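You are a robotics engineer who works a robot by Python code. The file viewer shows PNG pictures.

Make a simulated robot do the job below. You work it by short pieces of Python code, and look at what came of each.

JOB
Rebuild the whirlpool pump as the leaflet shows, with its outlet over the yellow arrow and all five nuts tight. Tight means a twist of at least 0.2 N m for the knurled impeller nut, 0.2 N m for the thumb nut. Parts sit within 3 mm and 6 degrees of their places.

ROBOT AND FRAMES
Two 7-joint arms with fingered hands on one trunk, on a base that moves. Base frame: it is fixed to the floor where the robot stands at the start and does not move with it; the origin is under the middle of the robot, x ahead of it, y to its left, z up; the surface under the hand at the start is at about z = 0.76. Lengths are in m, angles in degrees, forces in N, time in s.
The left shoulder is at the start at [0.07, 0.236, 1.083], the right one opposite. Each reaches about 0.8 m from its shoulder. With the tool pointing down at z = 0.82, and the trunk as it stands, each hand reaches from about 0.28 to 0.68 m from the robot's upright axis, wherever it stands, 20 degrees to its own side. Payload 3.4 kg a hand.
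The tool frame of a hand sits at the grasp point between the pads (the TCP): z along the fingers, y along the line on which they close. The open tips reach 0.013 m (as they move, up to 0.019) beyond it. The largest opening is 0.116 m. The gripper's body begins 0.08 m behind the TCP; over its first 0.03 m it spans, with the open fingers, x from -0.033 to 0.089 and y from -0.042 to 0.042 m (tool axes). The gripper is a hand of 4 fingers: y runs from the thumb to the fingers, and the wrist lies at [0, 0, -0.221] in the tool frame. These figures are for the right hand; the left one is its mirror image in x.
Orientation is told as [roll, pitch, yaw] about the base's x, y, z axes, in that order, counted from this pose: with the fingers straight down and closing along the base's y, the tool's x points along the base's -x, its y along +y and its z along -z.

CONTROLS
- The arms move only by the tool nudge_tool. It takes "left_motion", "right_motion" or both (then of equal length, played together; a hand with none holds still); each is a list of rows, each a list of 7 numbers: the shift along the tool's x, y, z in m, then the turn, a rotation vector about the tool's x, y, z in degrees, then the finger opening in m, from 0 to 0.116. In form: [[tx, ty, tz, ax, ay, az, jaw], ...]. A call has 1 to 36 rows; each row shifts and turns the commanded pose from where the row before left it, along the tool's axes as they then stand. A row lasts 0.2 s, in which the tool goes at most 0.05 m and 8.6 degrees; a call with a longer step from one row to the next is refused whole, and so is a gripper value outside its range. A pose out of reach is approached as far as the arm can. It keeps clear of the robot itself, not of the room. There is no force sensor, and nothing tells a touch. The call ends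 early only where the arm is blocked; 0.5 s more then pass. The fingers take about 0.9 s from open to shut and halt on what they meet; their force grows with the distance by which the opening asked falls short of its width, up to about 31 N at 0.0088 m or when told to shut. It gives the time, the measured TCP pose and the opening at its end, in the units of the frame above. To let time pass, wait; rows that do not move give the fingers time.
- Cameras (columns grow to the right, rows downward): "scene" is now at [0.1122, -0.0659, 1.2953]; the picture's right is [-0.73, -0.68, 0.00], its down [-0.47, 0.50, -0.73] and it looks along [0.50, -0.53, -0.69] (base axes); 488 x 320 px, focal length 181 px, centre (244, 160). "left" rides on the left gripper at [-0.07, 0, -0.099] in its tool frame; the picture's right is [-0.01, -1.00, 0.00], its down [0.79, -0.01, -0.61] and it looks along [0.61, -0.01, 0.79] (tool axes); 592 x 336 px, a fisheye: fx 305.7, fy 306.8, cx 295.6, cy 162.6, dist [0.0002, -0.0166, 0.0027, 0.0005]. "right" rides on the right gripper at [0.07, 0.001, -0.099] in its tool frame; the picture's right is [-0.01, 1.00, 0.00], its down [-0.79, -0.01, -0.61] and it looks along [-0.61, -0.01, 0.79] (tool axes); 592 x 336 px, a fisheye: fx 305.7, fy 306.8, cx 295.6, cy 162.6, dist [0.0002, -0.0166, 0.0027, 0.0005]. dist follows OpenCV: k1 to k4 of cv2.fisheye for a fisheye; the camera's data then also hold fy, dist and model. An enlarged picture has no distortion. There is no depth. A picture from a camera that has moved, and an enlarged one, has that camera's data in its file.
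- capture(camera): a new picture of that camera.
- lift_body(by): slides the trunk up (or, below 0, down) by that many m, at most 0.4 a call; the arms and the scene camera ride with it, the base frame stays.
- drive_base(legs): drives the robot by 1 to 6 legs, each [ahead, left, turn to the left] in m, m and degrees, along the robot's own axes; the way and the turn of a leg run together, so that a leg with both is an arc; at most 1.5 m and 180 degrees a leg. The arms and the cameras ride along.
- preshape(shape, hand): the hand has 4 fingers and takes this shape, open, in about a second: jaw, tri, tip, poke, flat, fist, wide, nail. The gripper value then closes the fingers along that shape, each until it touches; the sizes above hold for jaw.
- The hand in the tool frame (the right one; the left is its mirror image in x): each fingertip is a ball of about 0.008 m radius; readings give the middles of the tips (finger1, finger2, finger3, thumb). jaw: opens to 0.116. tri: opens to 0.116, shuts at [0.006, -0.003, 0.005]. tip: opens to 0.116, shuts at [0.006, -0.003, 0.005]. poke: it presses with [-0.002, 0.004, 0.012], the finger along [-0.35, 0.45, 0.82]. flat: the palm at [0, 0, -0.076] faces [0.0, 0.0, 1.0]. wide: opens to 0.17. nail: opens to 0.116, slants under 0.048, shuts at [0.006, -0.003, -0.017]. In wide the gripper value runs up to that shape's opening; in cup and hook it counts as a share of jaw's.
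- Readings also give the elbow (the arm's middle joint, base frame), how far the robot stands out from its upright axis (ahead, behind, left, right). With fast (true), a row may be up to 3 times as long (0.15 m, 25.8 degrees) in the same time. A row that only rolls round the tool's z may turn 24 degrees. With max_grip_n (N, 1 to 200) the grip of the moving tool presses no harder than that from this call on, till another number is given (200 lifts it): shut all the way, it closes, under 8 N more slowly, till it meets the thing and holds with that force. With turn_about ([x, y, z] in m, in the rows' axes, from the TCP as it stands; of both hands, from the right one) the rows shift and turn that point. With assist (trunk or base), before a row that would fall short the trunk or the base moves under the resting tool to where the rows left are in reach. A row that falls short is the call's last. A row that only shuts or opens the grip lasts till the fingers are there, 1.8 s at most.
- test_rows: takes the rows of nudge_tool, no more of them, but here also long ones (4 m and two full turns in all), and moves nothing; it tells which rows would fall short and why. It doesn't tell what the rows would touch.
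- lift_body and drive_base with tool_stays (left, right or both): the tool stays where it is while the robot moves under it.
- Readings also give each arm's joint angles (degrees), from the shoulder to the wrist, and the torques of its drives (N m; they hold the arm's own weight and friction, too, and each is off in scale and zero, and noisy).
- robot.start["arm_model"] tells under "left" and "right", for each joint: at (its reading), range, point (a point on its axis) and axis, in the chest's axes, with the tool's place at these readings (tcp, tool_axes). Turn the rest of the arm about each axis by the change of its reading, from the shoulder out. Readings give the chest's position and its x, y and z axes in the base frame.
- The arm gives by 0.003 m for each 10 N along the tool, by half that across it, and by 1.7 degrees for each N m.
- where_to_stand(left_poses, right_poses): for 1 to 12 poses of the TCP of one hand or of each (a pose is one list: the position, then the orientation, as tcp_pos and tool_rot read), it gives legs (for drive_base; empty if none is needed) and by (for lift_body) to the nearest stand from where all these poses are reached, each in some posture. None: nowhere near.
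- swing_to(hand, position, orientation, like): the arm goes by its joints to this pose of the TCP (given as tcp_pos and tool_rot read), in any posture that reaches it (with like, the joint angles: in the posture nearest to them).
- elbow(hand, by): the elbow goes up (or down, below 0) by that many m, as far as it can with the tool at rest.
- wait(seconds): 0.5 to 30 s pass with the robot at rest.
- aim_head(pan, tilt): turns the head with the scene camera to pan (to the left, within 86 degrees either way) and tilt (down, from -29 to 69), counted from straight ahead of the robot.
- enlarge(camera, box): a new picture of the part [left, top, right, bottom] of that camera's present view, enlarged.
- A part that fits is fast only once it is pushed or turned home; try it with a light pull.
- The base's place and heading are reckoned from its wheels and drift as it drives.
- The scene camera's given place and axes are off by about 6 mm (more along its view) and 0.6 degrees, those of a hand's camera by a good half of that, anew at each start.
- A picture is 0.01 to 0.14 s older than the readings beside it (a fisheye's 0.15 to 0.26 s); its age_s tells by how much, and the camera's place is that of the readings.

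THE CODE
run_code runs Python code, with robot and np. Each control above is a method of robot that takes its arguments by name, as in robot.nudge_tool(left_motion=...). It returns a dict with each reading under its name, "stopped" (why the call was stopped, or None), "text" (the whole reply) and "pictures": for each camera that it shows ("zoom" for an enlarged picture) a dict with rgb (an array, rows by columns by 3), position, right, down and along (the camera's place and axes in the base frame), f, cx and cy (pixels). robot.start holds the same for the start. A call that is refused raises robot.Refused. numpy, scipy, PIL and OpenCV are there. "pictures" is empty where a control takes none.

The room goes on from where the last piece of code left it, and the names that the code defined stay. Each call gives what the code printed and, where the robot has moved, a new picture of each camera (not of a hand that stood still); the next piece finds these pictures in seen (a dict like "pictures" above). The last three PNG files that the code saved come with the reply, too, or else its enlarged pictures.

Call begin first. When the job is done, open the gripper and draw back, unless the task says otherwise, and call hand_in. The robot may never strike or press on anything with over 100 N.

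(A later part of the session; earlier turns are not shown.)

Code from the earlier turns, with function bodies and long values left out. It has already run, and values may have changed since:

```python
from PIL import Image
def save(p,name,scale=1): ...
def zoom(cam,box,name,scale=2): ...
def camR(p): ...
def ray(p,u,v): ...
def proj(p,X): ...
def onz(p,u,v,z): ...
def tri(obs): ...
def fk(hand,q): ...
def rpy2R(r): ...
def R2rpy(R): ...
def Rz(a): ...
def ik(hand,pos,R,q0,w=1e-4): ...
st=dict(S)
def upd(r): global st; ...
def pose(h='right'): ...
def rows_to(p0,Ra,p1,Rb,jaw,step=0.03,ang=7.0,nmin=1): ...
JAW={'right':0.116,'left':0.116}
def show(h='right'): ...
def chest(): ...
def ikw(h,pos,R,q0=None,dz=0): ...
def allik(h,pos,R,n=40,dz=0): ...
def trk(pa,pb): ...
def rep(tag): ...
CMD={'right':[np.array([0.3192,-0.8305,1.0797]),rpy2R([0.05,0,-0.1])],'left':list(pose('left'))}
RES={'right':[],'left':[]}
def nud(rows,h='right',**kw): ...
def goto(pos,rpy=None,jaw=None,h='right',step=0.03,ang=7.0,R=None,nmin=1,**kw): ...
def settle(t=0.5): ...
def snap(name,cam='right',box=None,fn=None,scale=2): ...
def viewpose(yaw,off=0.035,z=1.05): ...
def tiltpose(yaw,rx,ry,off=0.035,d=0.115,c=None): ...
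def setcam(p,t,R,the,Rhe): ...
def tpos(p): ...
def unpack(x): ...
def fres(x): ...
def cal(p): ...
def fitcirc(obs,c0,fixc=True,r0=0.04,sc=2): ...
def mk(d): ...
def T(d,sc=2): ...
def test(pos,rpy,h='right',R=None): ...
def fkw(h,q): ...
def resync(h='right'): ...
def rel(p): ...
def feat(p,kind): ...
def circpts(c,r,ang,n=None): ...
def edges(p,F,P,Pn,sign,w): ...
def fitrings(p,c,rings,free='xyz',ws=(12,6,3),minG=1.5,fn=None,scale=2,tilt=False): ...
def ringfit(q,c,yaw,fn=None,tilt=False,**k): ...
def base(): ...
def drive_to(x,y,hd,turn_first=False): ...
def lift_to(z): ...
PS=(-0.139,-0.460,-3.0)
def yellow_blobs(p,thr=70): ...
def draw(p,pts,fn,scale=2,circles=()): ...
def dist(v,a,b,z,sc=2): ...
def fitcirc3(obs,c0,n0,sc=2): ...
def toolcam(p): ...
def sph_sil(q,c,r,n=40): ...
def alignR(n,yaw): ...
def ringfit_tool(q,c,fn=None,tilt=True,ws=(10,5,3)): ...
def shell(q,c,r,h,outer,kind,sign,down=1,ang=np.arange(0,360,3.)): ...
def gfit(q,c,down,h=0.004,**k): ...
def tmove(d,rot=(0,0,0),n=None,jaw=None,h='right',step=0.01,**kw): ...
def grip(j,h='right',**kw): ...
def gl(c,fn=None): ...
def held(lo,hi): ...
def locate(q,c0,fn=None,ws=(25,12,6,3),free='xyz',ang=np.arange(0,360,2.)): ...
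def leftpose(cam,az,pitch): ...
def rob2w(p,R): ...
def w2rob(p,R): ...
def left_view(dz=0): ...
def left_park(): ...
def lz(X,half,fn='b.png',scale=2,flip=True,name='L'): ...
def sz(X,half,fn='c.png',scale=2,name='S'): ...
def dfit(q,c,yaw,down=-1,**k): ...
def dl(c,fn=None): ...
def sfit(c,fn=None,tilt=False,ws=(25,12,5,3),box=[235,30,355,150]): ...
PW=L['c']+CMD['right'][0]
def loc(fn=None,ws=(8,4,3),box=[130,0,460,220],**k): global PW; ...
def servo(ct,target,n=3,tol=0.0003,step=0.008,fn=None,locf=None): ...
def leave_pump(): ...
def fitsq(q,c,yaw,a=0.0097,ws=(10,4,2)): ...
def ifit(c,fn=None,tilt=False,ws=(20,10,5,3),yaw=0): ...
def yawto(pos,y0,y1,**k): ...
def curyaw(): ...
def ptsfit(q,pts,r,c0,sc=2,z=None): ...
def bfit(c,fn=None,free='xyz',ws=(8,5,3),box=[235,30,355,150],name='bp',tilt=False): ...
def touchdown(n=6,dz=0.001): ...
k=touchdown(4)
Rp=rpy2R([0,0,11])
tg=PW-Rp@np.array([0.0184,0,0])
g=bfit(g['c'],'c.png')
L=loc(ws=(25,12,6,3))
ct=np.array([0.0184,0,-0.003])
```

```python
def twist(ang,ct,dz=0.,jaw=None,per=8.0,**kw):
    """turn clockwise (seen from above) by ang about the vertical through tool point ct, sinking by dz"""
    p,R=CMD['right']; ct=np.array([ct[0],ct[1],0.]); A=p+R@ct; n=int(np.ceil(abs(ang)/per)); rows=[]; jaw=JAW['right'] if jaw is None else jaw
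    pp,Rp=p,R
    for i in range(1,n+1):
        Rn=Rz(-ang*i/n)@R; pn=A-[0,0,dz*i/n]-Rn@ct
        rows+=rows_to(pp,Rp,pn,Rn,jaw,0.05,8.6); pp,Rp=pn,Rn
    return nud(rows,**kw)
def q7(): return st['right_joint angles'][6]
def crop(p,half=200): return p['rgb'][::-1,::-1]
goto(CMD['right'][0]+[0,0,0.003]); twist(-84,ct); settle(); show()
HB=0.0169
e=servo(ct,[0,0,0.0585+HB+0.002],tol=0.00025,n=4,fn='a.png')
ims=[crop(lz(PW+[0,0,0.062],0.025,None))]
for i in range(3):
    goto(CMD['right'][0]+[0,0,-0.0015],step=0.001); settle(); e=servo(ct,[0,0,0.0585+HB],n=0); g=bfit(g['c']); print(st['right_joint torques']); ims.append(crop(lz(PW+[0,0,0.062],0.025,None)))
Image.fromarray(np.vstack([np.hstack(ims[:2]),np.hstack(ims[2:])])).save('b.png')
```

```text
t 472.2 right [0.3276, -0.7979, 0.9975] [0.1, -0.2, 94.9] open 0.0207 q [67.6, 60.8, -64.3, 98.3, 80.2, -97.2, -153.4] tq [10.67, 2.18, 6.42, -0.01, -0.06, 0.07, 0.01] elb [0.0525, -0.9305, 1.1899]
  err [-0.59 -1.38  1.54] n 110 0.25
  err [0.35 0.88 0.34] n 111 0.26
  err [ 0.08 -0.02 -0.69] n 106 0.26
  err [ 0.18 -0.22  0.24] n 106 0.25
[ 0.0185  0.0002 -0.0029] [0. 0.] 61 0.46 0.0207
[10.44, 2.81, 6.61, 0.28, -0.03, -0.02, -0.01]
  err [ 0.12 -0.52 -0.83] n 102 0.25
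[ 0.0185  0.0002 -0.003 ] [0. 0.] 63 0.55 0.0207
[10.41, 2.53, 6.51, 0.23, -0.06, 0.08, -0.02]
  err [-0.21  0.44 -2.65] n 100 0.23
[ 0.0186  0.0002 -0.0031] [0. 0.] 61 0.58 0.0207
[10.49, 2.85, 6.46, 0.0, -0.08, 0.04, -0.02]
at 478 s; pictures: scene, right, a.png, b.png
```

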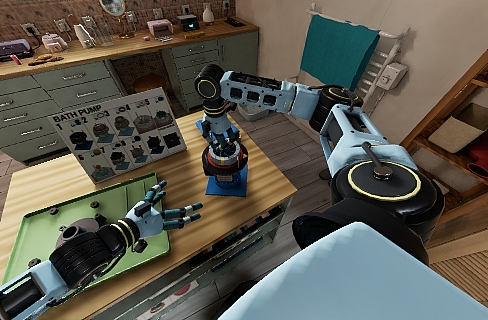

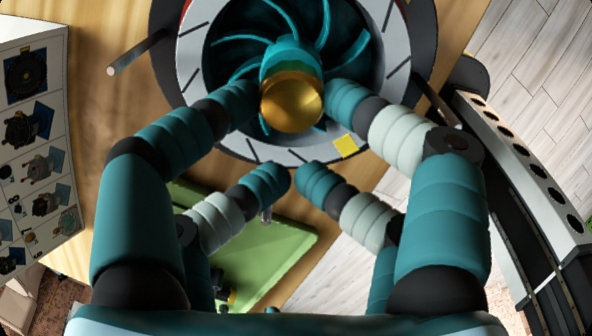

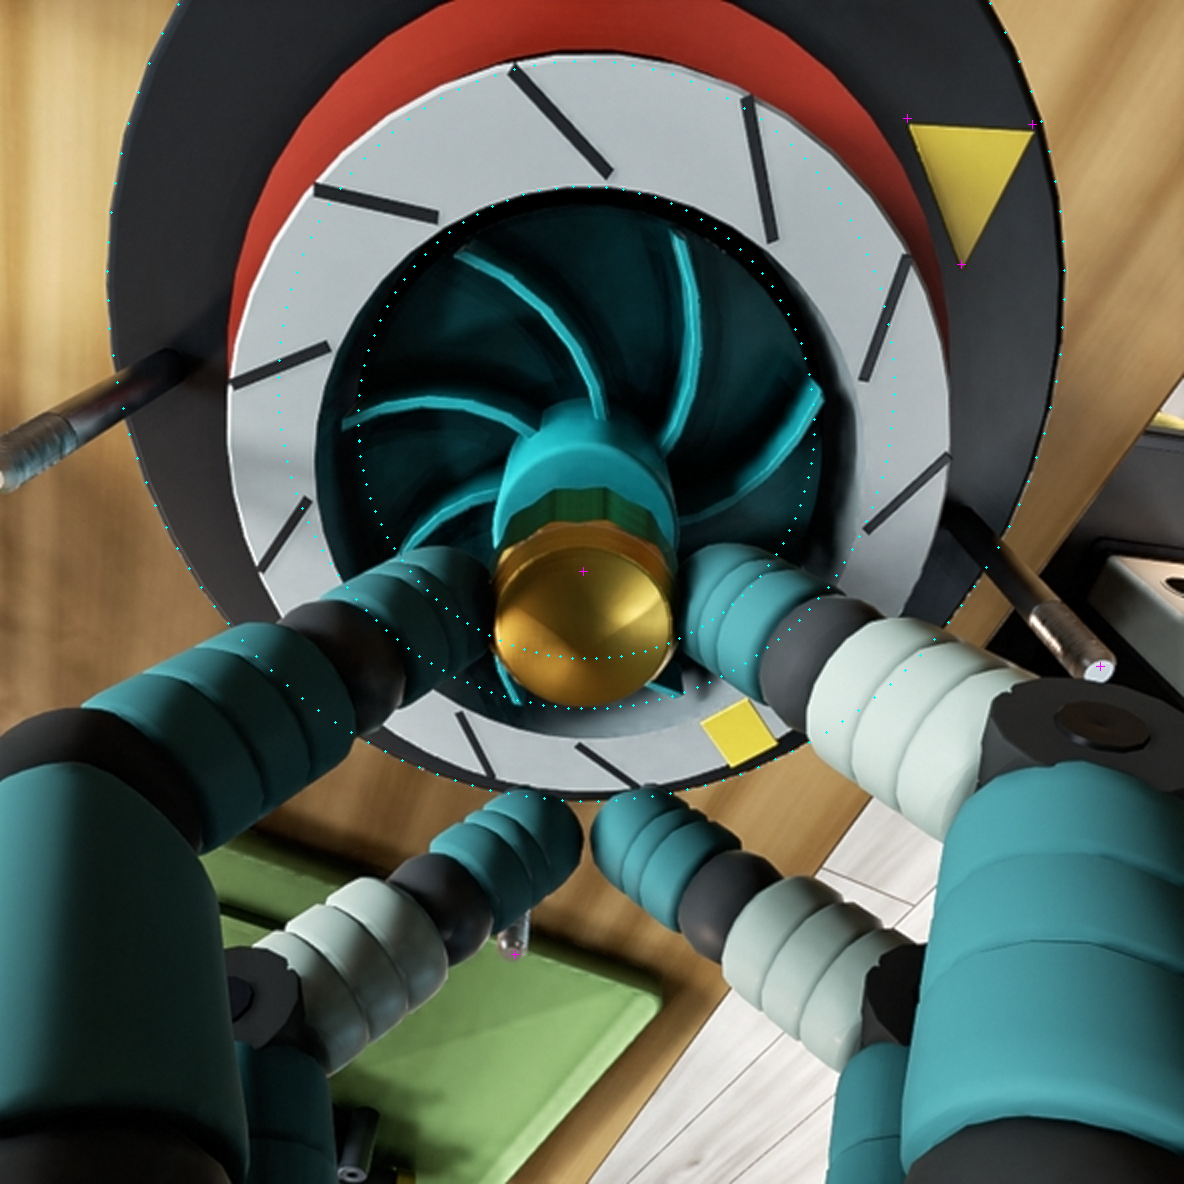

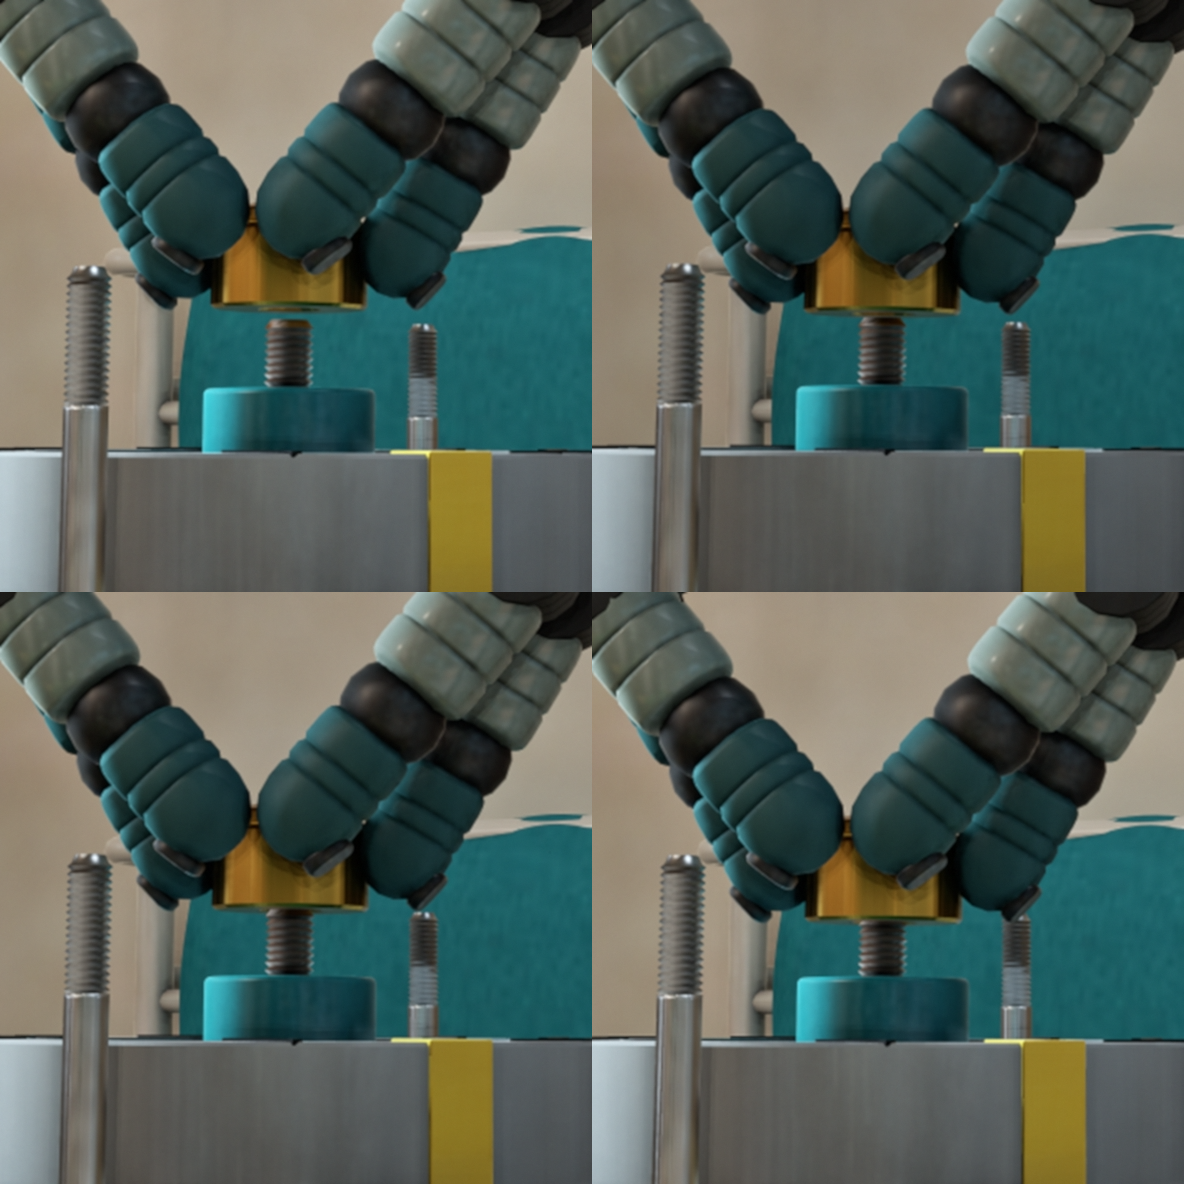

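```python
ims=[]
for i in range(4):
    goto(CMD['right'][0]+[0,0,-0.001],step=0.001); settle(); e=servo(ct,[0,0,0.0585+HB],n=0); g=bfit(g['c']); print(st['right_joint torques'],st['right_fingertips'][0],st['right_fingertips'][3],PW); ims.append(crop(lz(PW+[0,0,0.062],0.025,None)))
    if st['right_joint torques'][0]<9.5: break
while len(ims)<4: ims.append(ims[0]*0)
Image.fromarray(np.vstack([np.hstack(ims[:2]),np.hstack(ims[2:])])).save('b.png')
```

```text
err [ 0.26  0.25 -3.74] n 97 0.25
[ 0.0185  0.0002 -0.003 ] [0. 0.] 60 0.52 0.0207
[10.67, 2.65, 6.6, -0.05, -0.04, 0.02, -0.01] [0.0188, 0.0194, 0.0044] [0.0188, -0.0178, 0.0033] [ 0.3287 -0.814   0.9223]
  err [ 0.7   0.09 -4.81] n 102 0.25
[ 0.0185  0.0002 -0.003 ] [0. 0.] 63 0.58 0.0207
[10.76, 2.68, 6.54, 0.13, -0.03, 0.04, 0.0] [0.0188, 0.0194, 0.0044] [0.0188, -0.0178, 0.0033] [ 0.3282 -0.8139  0.9223]
  err [-0.27 -0.07 -5.85] n 99 0.26
[ 0.0186  0.0002 -0.0033] [0. 0.] 59 0.52 0.0207
[10.6, 2.41, 6.56, 0.21, -0.03, 0.02, 0.01] [0.0188, 0.0194, 0.0044] [0.0188, -0.0178, 0.0033] [ 0.3292 -0.8137  0.9224]
  err [ 0.12 -0.14 -6.82] n 96 0.27
[ 0.0184  0.0002 -0.003 ] [0. 0.] 63 0.6 0.0206
[10.37, 2.4, 6.4, -0.12, -0.15, 0.07, -0.01] [0.0188, 0.0194, 0.0044] [0.0188, -0.0178, 0.0033] [ 0.3288 -0.8137  0.9224]
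at 482 s; pictures: scene, right, b.png
```

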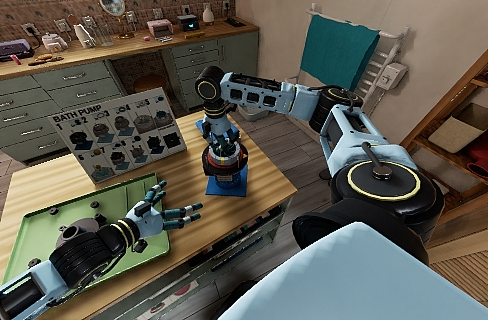

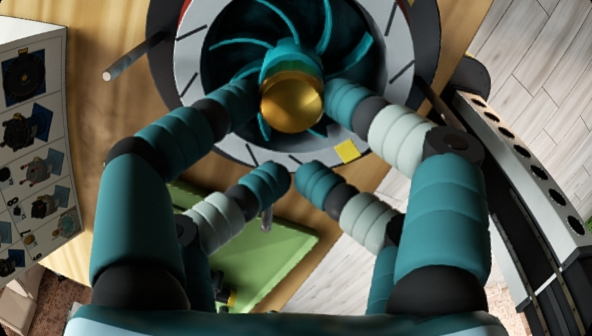

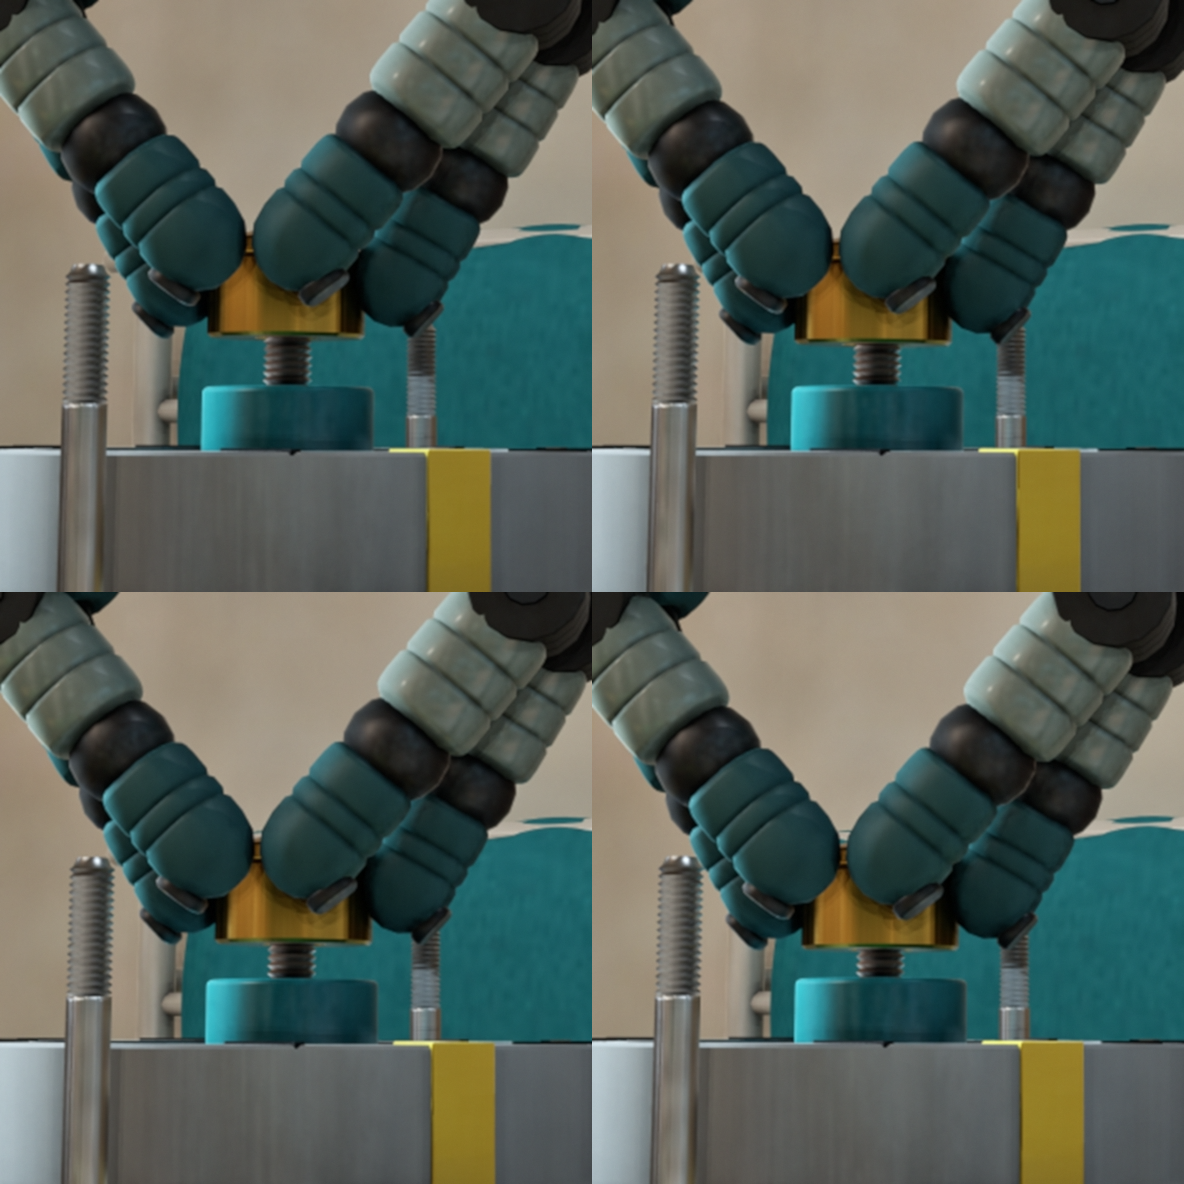

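```python
def mont(ims,fn='b.png',cols=2):
    ims=list(ims)
    while len(ims)%cols: ims.append(ims[0]*0)
    Image.fromarray(np.vstack([np.hstack(ims[i:i+cols]) for i in range(0,len(ims),cols)])).save(fn)
ims=[]; PWf=PW.copy()
for i in range(4):
    goto(CMD['right'][0]+[0,0,-0.001],step=0.001); settle(); e=servo(ct,[0,0,0.0585+HB],n=0); g=bfit(g['c']); print(st['right_joint torques'],st['right_fingertips'][0],st['right_fingertips'][3],PW); ims.append(crop(lz(PWf+[0,0,0.058],0.025,None)))
    if st['right_joint torques'][0]<9.3: break
mont(ims)
```

```text
err [ 0.12 -0.15 -6.83] n 96 0.26
[ 0.0178  0.0003 -0.002 ] [0. 0.] 63 0.59 0.0206
[10.42, 3.03, 6.57, 0.11, -0.11, 0.02, -0.06] [0.0188, 0.0194, 0.0044] [0.0188, -0.0178, 0.0033] [ 0.3288 -0.8136  0.9214]
  err [-0.06  0.03 -7.49] n 96 0.25
[ 0.0186  0.0001 -0.0035] [0. 0.] 62 0.6 0.0206
[9.13, 1.42, 5.34, 0.19, 0.27, 0.09, 0.04] [0.0188, 0.0194, 0.0044] [0.0188, -0.0178, 0.0033] [ 0.329  -0.8138  0.9211]
at 484 s; pictures: scene, b.png
```

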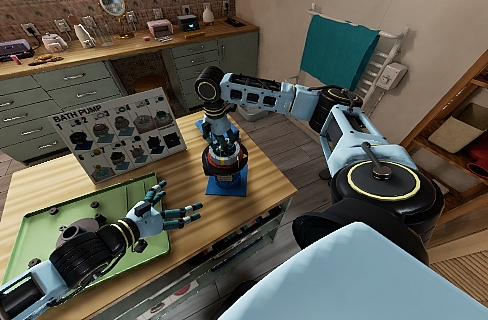

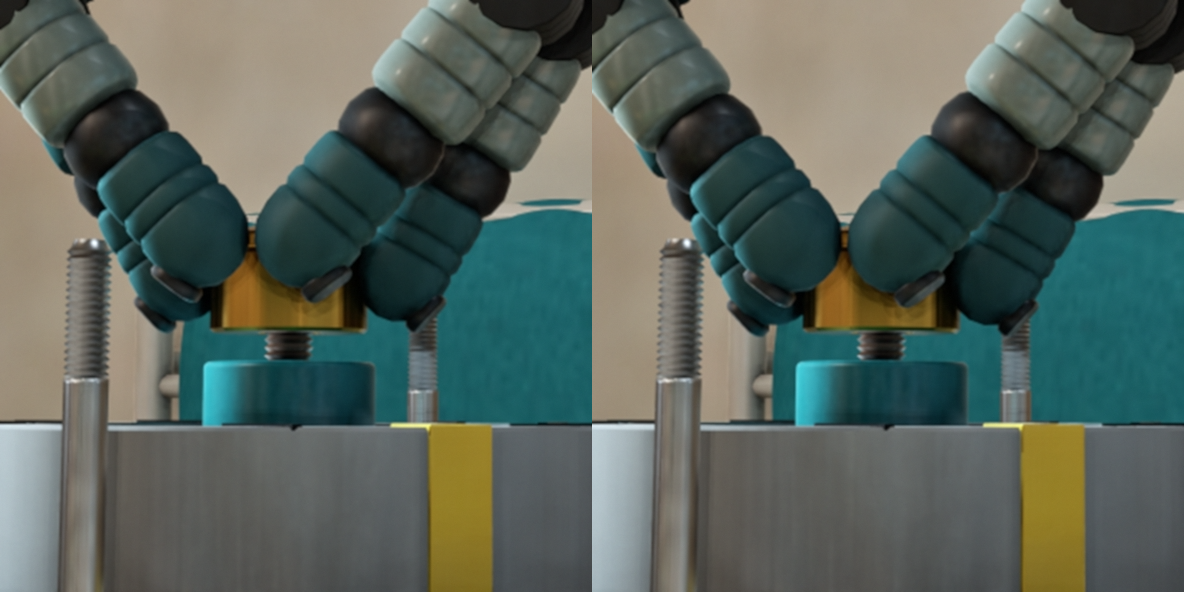

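```python
ims=[crop(lz(PWf+[0,0,0.058],0.025,None))]
for i in range(3):
    r=twist(100,ct,dz=0.0004); settle(); e=servo(ct,[0,0,0.0585+HB],n=0); g=bfit(g['c']); print(q7(),st['right_joint torques'],st['right_fingertips'][0],st['right_fingertips'][3],PW,RES['right'][-1]); ims.append(crop(lz(PWf+[0,0,0.058],0.025,None)))
    if abs(st['right_joint torques'][6])>0.15 or r.get('bad'): break
mont(ims)
```

```text
err [-0.01  0.09 -7.56] n 94 0.28
[ 0.0185 -0.     -0.0032] [0. 0.] 75 0.41 0.0217
-58.8 [11.26, 3.33, 6.31, 0.03, -0.36, 0.0, -0.05] [0.0191, 0.018, 0.0039] [0.0174, -0.0188, 0.0034] [ 0.329  -0.8138  0.9207] [-0.0001 -0.0017  0.0009 -0.0088 -0.0996 -0.1   ]
  err [ 0.02  0.3  -8.09] n 98 0.26
[ 0.0187  0.0002 -0.0035] [0. 0.] 63 0.44 0.0222
40.4 [9.34, 3.81, 5.69, 0.57, 0.2, -0.51, -0.06] [0.019, 0.0196, 0.0042] [0.0174, -0.0188, 0.0034] [ 0.3289 -0.8141  0.9208] [ 0.     -0.0019  0.0018 -0.219  -0.0452  0.2002]
  err [-0.01 -0.17 -8.54] n 95 0.25
[ 0.0187 -0.0002 -0.0037] [0. 0.] 67 0.46 0.0219
145.0 [9.98, 3.56, 6.38, 0.64, 0.06, 0.23, -0.02] [0.0193, 0.0188, 0.004] [0.0174, -0.0188, 0.0034] [ 0.329  -0.8135  0.9209] [-0.0014 -0.0016  0.0013  0.1749  0.1393  0.1998]
at 495 s; pictures: scene, right, b.png
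```

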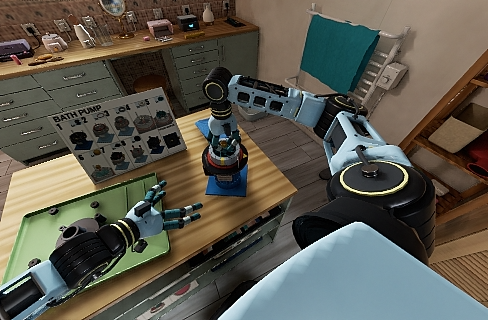

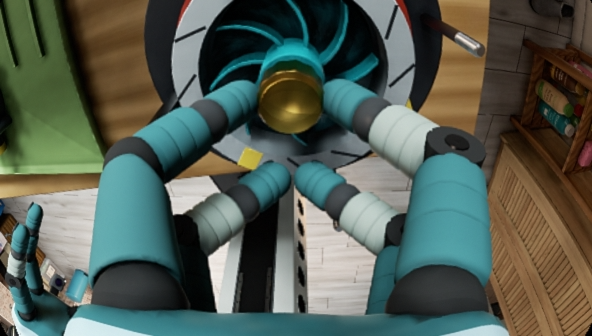

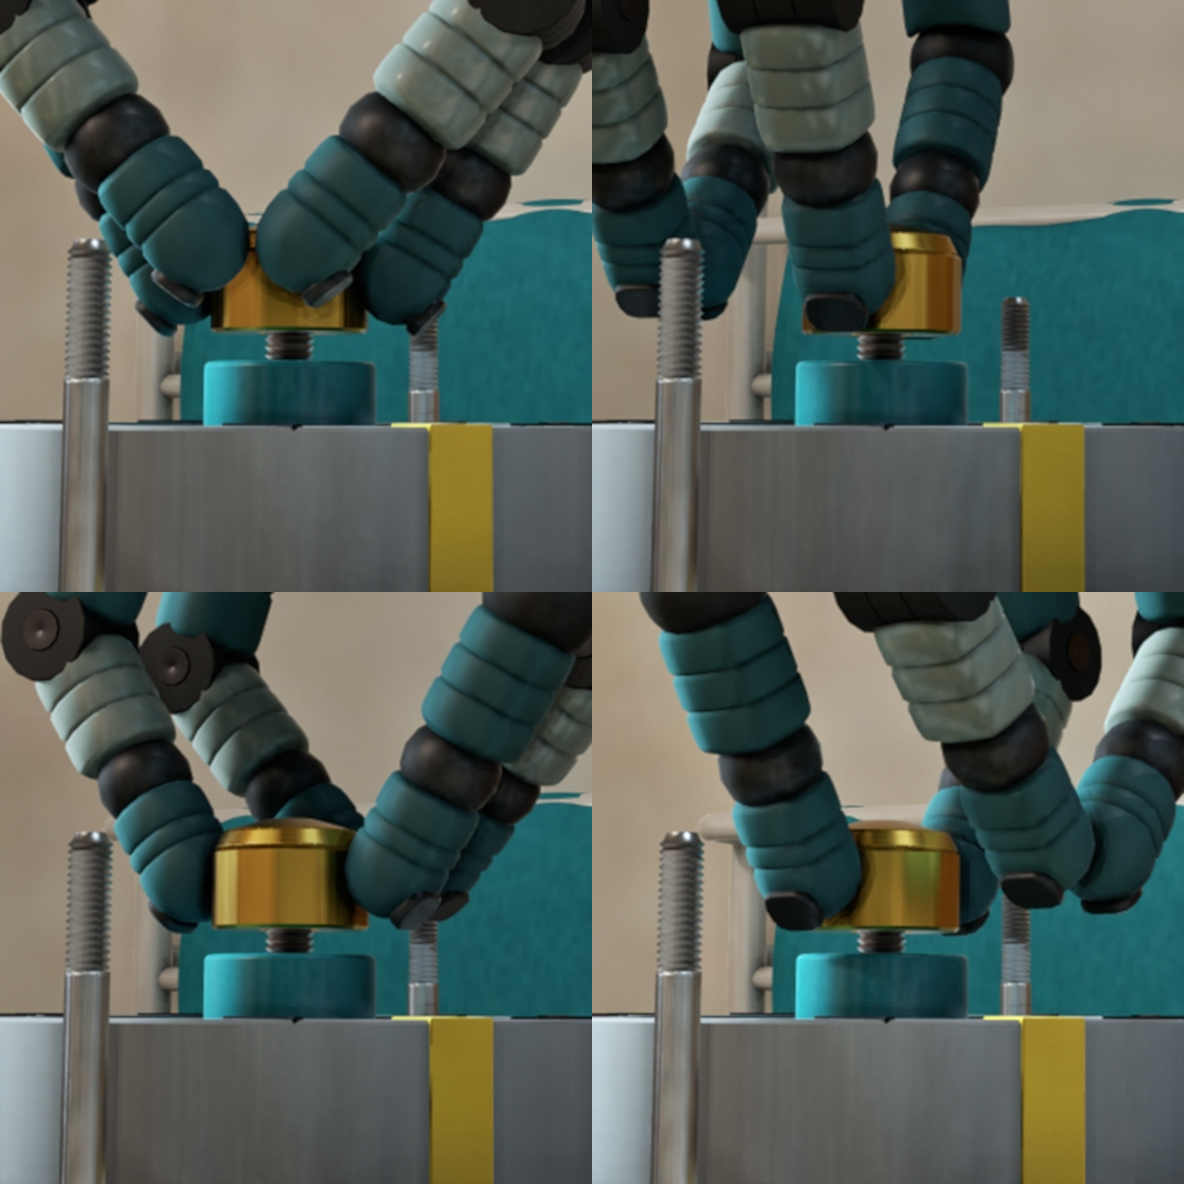

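```python
def stroke(ct,pitch,ang=300,back=300,force=7,jaw=0.014,up=0.0,parts=3,lim=0.13,axis_fix=None):
    grip(0.036)
    if up: goto(CMD['right'][0]+[0,0,up])
    twist(-back,ct); settle()
    if axis_fix: axis_fix()
    grip(jaw,max_grip_n=force)
    done=0
    for i in range(parts):
        r=twist(ang/parts,ct,dz=pitch*ang/parts/360); done+=ang/parts; print('   turned',done,'q7',q7(),'tq',st['right_joint torques'],'open',st['right_opening'],'dev',RES['right'][-1].round(4))
        if abs(st['right_joint torques'][6])>lim or r.get('bad'): break
    settle(); return done
ims=[]
for k in range(3):
    stroke(ct,0.00125,up=0.0010 if k==0 else 0); e=servo(ct,[0,0,0.0585+HB],n=0); g=bfit(g['c']); ims.append(crop(lz(PWf+[0,0,0.058],0.025,None)))
    if abs(st['right_joint torques'][6])>0.13: break
mont(ims)
```

```text
opening 0.0366 [[0.0194, 0.026, 0.0047], [-0.0185, 0.0266, 0.0036], [-0.0189, -0.0259, 0.0043], [0.0182, -0.0259, 0.0043]]
opening 0.0202 [[0.019, 0.0178, 0.0058], [-0.0194, 0.0081, 0.0007], [-0.0184, -0.0071, 0.0008], [0.017, -0.0189, 0.0039]]
   turned 100.0 q7 -59.1 tq [10.87, 3.11, 6.38, -0.45, -0.41, -0.11, 0.0] open 0.0204 dev [-0.0006 -0.0008  0.0011  0.1992 -0.0174  0.    ]
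   turned 200.0 q7 40.5 tq [9.18, 4.49, 6.15, 0.42, 0.25, -0.38, -0.01] open 0.0187 dev [-0.0017 -0.0004  0.0003  0.0707 -0.1225 -0.0001]
   turned 300.0 q7 145.4 tq [9.36, 3.48, 6.17, 0.6, 0.22, -0.07, -0.02] open 0.0186 dev [-0.0011 -0.0003  0.001   0.0484 -0.1329  0.0001]
  err [-0.51 -0.22 -7.99] n 95 0.24
[ 0.0185 -0.0003 -0.0017] [0. 0.] 55 0.72 0.0186
opening 0.0366 [[0.0198, 0.0258, 0.0052], [-0.0185, 0.0257, 0.0045], [-0.0188, -0.0242, 0.0035], [0.018, -0.0259, 0.0041]]
opening 0.0216 [[0.0196, 0.0169, 0.005], [-0.0189, 0.0085, 0.0009], [-0.019, -0.0077, 0.0001], [0.0176, -0.0199, 0.0036]]
   turned 100.0 q7 -58.6 tq [10.79, 4.44, 6.4, -0.07, -0.55, -0.25, -0.04] open 0.0212 dev [-0.0007 -0.0008  0.0018  0.2899 -0.1263 -0.1997]
   turned 200.0 q7 40.7 tq [8.98, 5.41, 5.61, 0.12, 0.14, -1.08, -0.06] open 0.0197 dev [-0.0012 -0.0022  0.0037 -0.1749 -0.2634 -0.2997]
   turned 300.0 q7 145.8 tq [9.95, 2.35, 5.9, 0.71, 0.63, -0.03, 0.0] open 0.0208 dev [-0.0008 -0.0013  0.0014  0.0905 -0.0425 -0.3   ]
  err [-1.02 -1.22 -8.03] n 95 0.24
[ 0.0195 -0.0007 -0.0026] [0. 0.] 39 1.25 0.0208
opening 0.0368 [[0.0187, 0.0273, 0.0052], [-0.019, 0.0256, 0.0046], [-0.0186, -0.0248, 0.0045], [0.0176, -0.0257, 0.0042]]
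opening 0.0214 [[0.019, 0.0167, 0.0038], [-0.0188, 0.0076, 0.0004], [-0.0194, -0.0072, 0.0002], [0.0183, -0.0205, 0.0037]]
   turned 100.0 q7 -58.2 tq [10.36, 4.39, 6.01, 0.0, -0.47, -0.43, 0.01] open 0.0206 dev [-0.0022 -0.0017  0.0036 -0.1177 -0.1901 -0.4002]
   turned 200.0 q7 41.4 tq [8.6, 5.97, 5.72, 0.38, 0.1, -1.06, -0.08] open 0.0202 dev [-0.001  -0.0016  0.0036 -0.2456 -0.1404 -0.4996]
   turned 300.0 q7 145.6 tq [9.3, 3.16, 6.26, 0.86, 0.55, -0.37, 0.03] open 0.0201 dev [-0.0016 -0.0019  0.0037  0.0906 -0.0423 -0.1   ]
  err [-1.64 -0.87 -7.77] n 98 0.25
[ 0.0204 -0.0006 -0.0031] [0. 0.] 43 0.99 0.0201
at 564 s; pictures: scene, b.png
```

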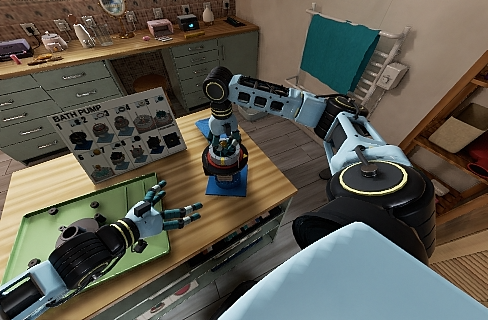

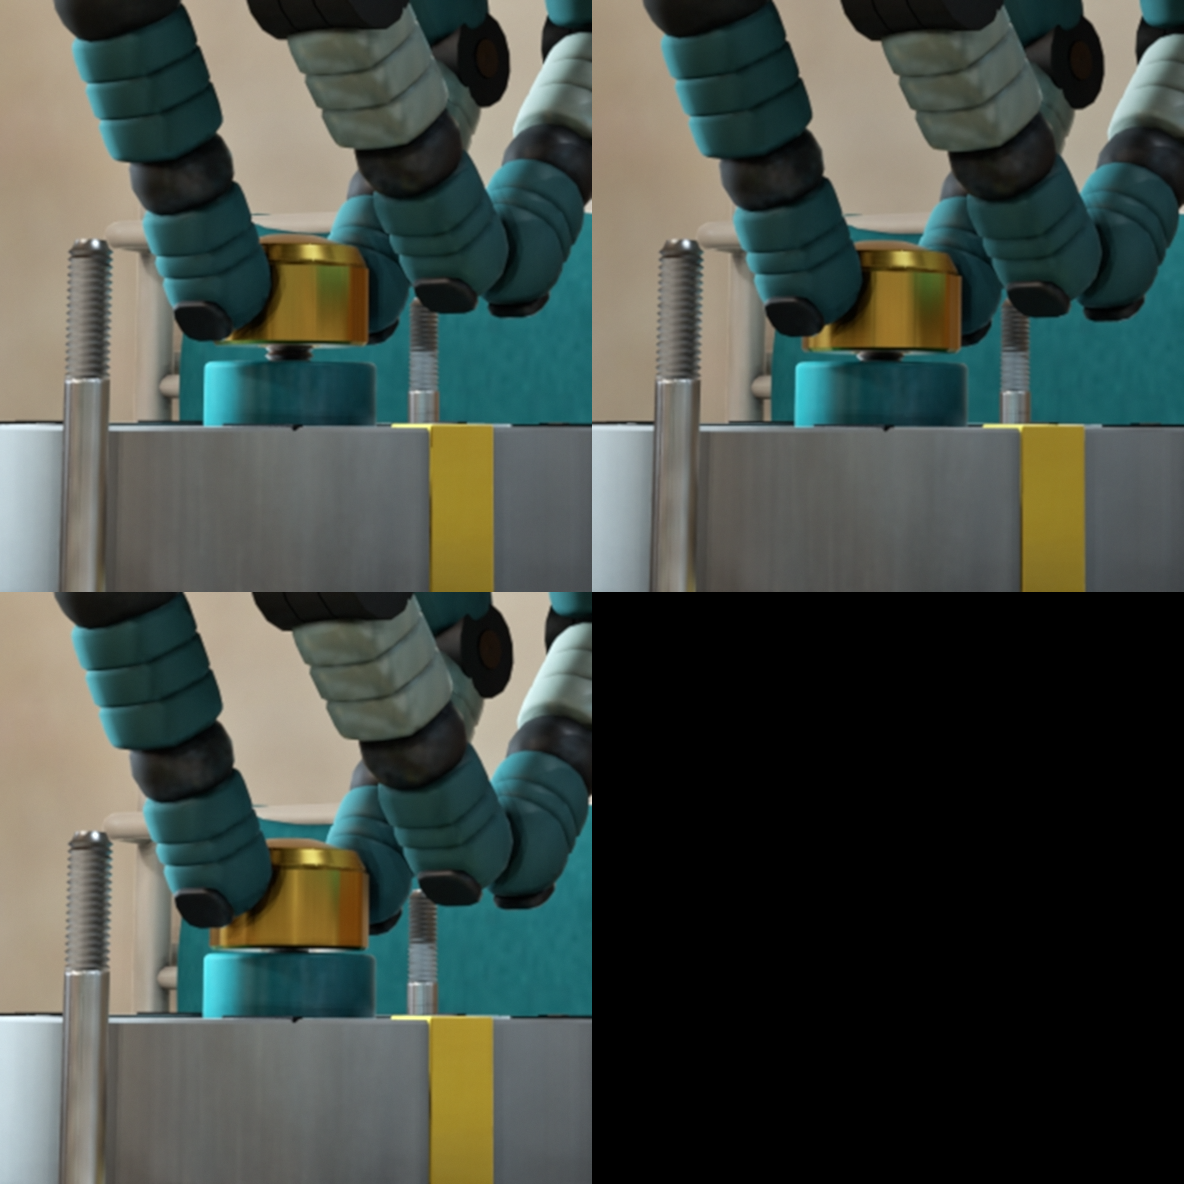

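```python
grip(0.036); ct=np.array([0.019,0,-0.003])
twist(-270,ct); settle()
e=servo(ct,[0,0,0.0652],tol=0.0003); g=bfit(ct,'a.png',ws=(16,8,3)); print(PW,RES['right'][-1]); show()
lz(PWf+[0,0,0.058],0.025,'b.png',1.5)
```

```text
DEVIATION [-0.0022 -0.0008  0.0045  0.1329  0.0485  0.0999] ["right joints allow a turn about the tool's z of: [30.0, -310.0]"]
opening 0.0361 [[0.0187, 0.0261, 0.0047], [-0.0187, 0.0261, 0.0049], [-0.0182, -0.0253, 0.0049], [0.0185, -0.0259, 0.0049]]
DEVIATION [-0.0017 -0.0004  0.0048  0.0423  0.0906 -0.1   ] ["right joints allow a turn about the tool's z of: [300.0, -40.0]"]
  err [-2.04  0.15  2.99] n 100 0.26
DEVIATION [-0.0041  0.0005  0.0047  0.0424  0.0906 -0.2   ] ["right joints allow a turn about the tool's z of: [300.0, -40.0]"]
  err [-0.25  0.61 -0.58] n 102 0.26
  err [-0.57 -0.4   0.65] n 103 0.27
DEVIATION [-0.0035 -0.0021  0.0042  0.0424  0.0906 -0.2   ] ["right joints allow a turn about the tool's z of: [300.0, -40.0]"]
  err [ 0.28 -0.55 -0.33] n 105 0.25
[ 0.0189  0.0007 -0.0026] [0. 0.] 70 0.49 0.0361
[ 0.332  -0.8138  0.9177] [-0.0035 -0.0021  0.0042  0.0424  0.0906 -0.2   ]
t 577.3 right [0.3369, -0.7993, 0.9837] [0.1, 0.0, 64.8] open 0.0361 q [65.6, 58.4, -63.9, 95.0, 77.9, -95.9, -124.8] tq [10.62, 2.67, 6.25, 0.2, -0.03, 0.0, -0.01] elb [0.0579, -0.924, 1.1809]
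at 577 s; pictures: scene, right, a.png, b.png
```

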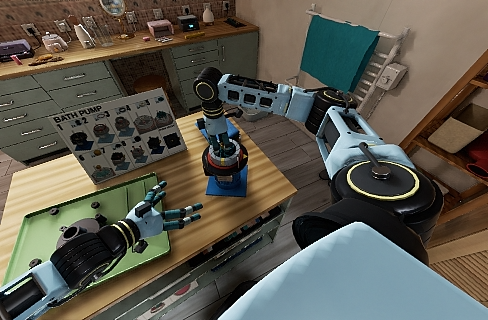

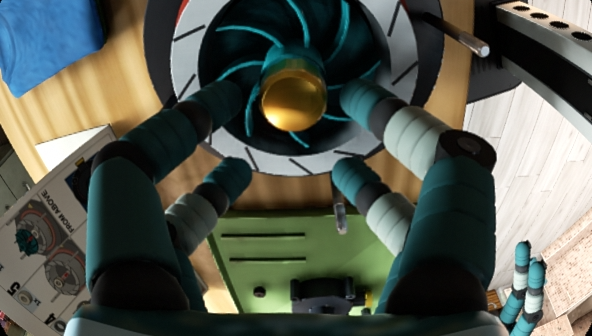

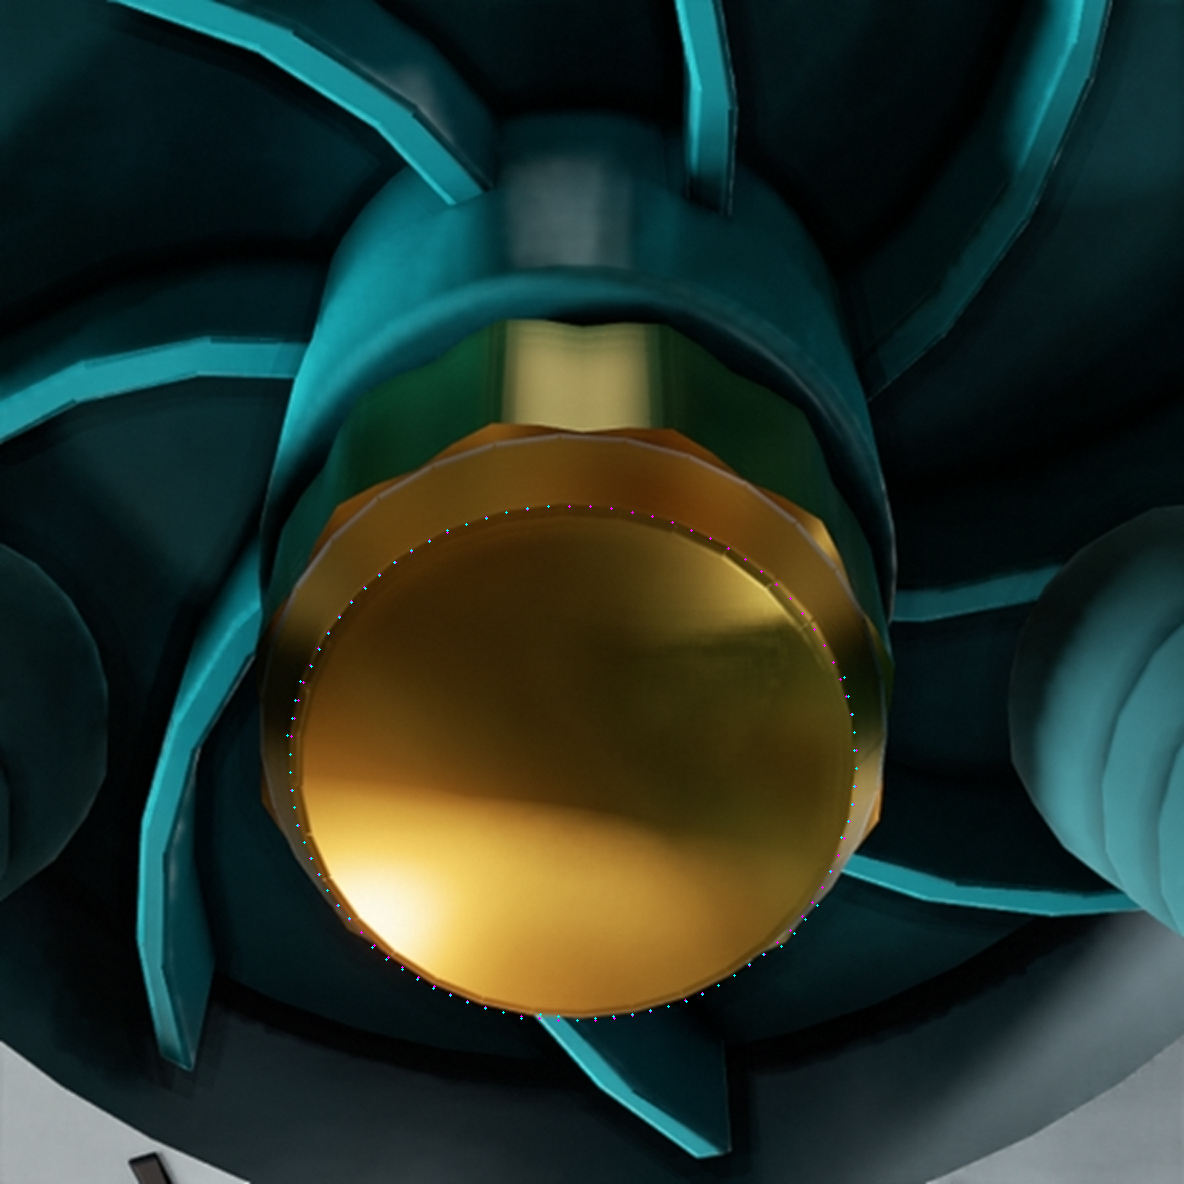

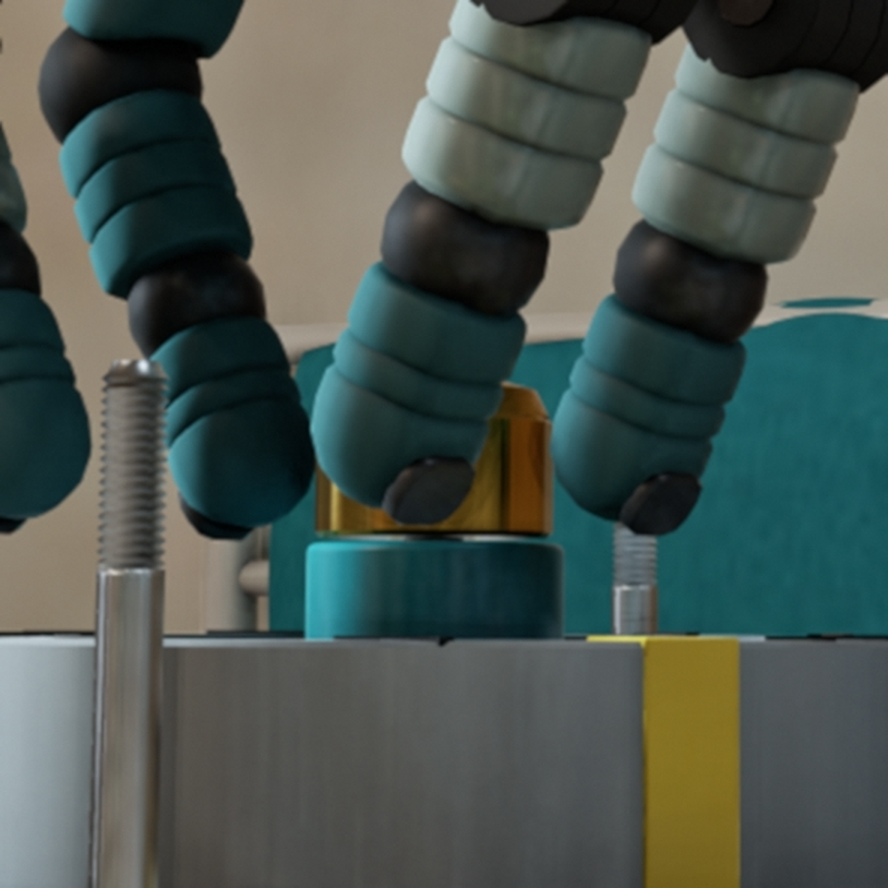

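```python
d=np.array([-0.0032,-0.001,0.0044]); CMD['right'][0]=CMD['right'][0]+d; PW=PW+d
goto(CMD['right'][0]+CMD['right'][1]@np.array([0,0.0005,0])); settle()
grip(0.0,max_grip_n=22); show()
ims=[snap('x',box=[235,30,355,150])['rgb']]
tot=0
for i in range(14):
    a=30 if tot<120 else 10
    r=twist(a,ct,dz=0.00125*a/360,per=6); settle(); tot+=a
    print(tot,'q7',q7(),'tq',st['right_joint torques'],'open',st['right_opening'],'dev',RES['right'][-1].round(4))
    if abs(st['right_joint torques'][6])>0.15: break
ims.append(snap('x',box=[235,30,355,150])['rgb']); ims.append(crop(lz(PWf+[0,0,0.058],0.025,None))); mont(ims)
```

```text
opening 0.017 [[0.0188, 0.0181, 0.0042], [-0.0184, 0.0049, 0.0033], [-0.0191, -0.0055, 0.0024], [0.0178, -0.0181, 0.0026]]
t 580.1 right [0.3363, -0.7967, 0.9829] [0.2, -0.1, 64.8] open 0.017 q [65.6, 58.4, -63.9, 95.1, 78.0, -95.8, -124.7] tq [11.13, 2.86, 6.85, -0.06, -0.16, 0.09, -0.07] elb [0.0599, -0.9232, 1.1826]
30 q7 -96.4 tq [11.33, 2.42, 6.63, 0.12, -0.28, 0.24, -0.04] open 0.0163 dev [-0.0003 -0.0011 -0.0006 -0.      0.     -0.3   ]
60 q7 -68.8 tq [11.56, 2.34, 6.52, 0.43, -0.1, 0.35, 0.01] open 0.0163 dev [-0.0001 -0.001  -0.0009  0.3076 -0.0735  0.0003]
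90 q7 -39.9 tq [12.43, 3.71, 7.19, 0.07, -0.41, 0.21, -0.02] open 0.0162 dev [ 0.0004  0.0009 -0.0009 -0.1384  0.1756 -0.3998]
120 q7 -10.4 tq [12.18, 3.13, 7.53, 0.22, -0.35, 0.34, -0.01] open 0.0162 dev [-0.0004  0.      0.      0.     -0.     -0.5   ]
130 q7 -0.5 tq [11.27, 3.54, 6.84, 0.41, 0.0, -0.04, 0.0] open 0.0162 dev [-0.0007  0.0006 -0.0005  0.1329 -0.0485 -0.1001]
140 q7 9.5 tq [11.85, 3.51, 7.39, 0.53, -0.01, 0.05, 0.01] open 0.0162 dev [-0.0008 -0.0004 -0.001  -0.0257  0.0966 -0.2   ]
150 q7 19.7 tq [11.21, 3.72, 7.17, 0.66, 0.06, -0.05, -0.01] open 0.0162 dev [-0.0004 -0.0005 -0.0008 -0.0086  0.0996 -0.1   ]
160 q7 29.9 tq [10.86, 4.61, 6.99, 0.4, 0.06, -0.25, -0.02] open 0.016 dev [-0.0015 -0.0007  0.0002  0.0349  0.3985  0.    ]
170 q7 40.3 tq [10.87, 3.58, 6.86, 0.42, 0.13, 0.0, -0.02] open 0.0162 dev [-0.0004  0.0007 -0.0005 -0.0446  0.2191 -0.1002]
180 q7 51.1 tq [10.88, 3.33, 6.9, 0.76, 0.19, 0.2, 0.01] open 0.0162 dev [ 0.0008 -0.0001 -0.0003 -0.169  -0.3625  0.    ]
190 q7 61.7 tq [10.85, 3.08, 7.55, 0.55, 0.11, 0.38, -0.03] open 0.0162 dev [-0.001  -0.001  -0.0006 -0.3029  0.0907 -0.1997]
200 q7 72.1 tq [12.17, 3.72, 8.29, 0.75, 0.05, 0.42, 0.0] open 0.0162 dev [ 0.0002 -0.0002 -0.0003 -0.0705  0.2122 -0.1002]
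210 q7 82.7 tq [11.65, 2.55, 7.86, 1.33, 0.47, 0.64, 0.01] open 0.016 dev [ 0.0001  0.0005  0.001  -0.0902  0.3031 -0.0003]
220 q7 93.6 tq [11.27, 2.56, 7.66, 1.02, 0.28, 0.78, 0.0] open 0.016 dev [-0.0006 -0.0002  0.0001 -0.042   0.0907 -0.3   ]
at 604 s; pictures: scene, right, b.png
```

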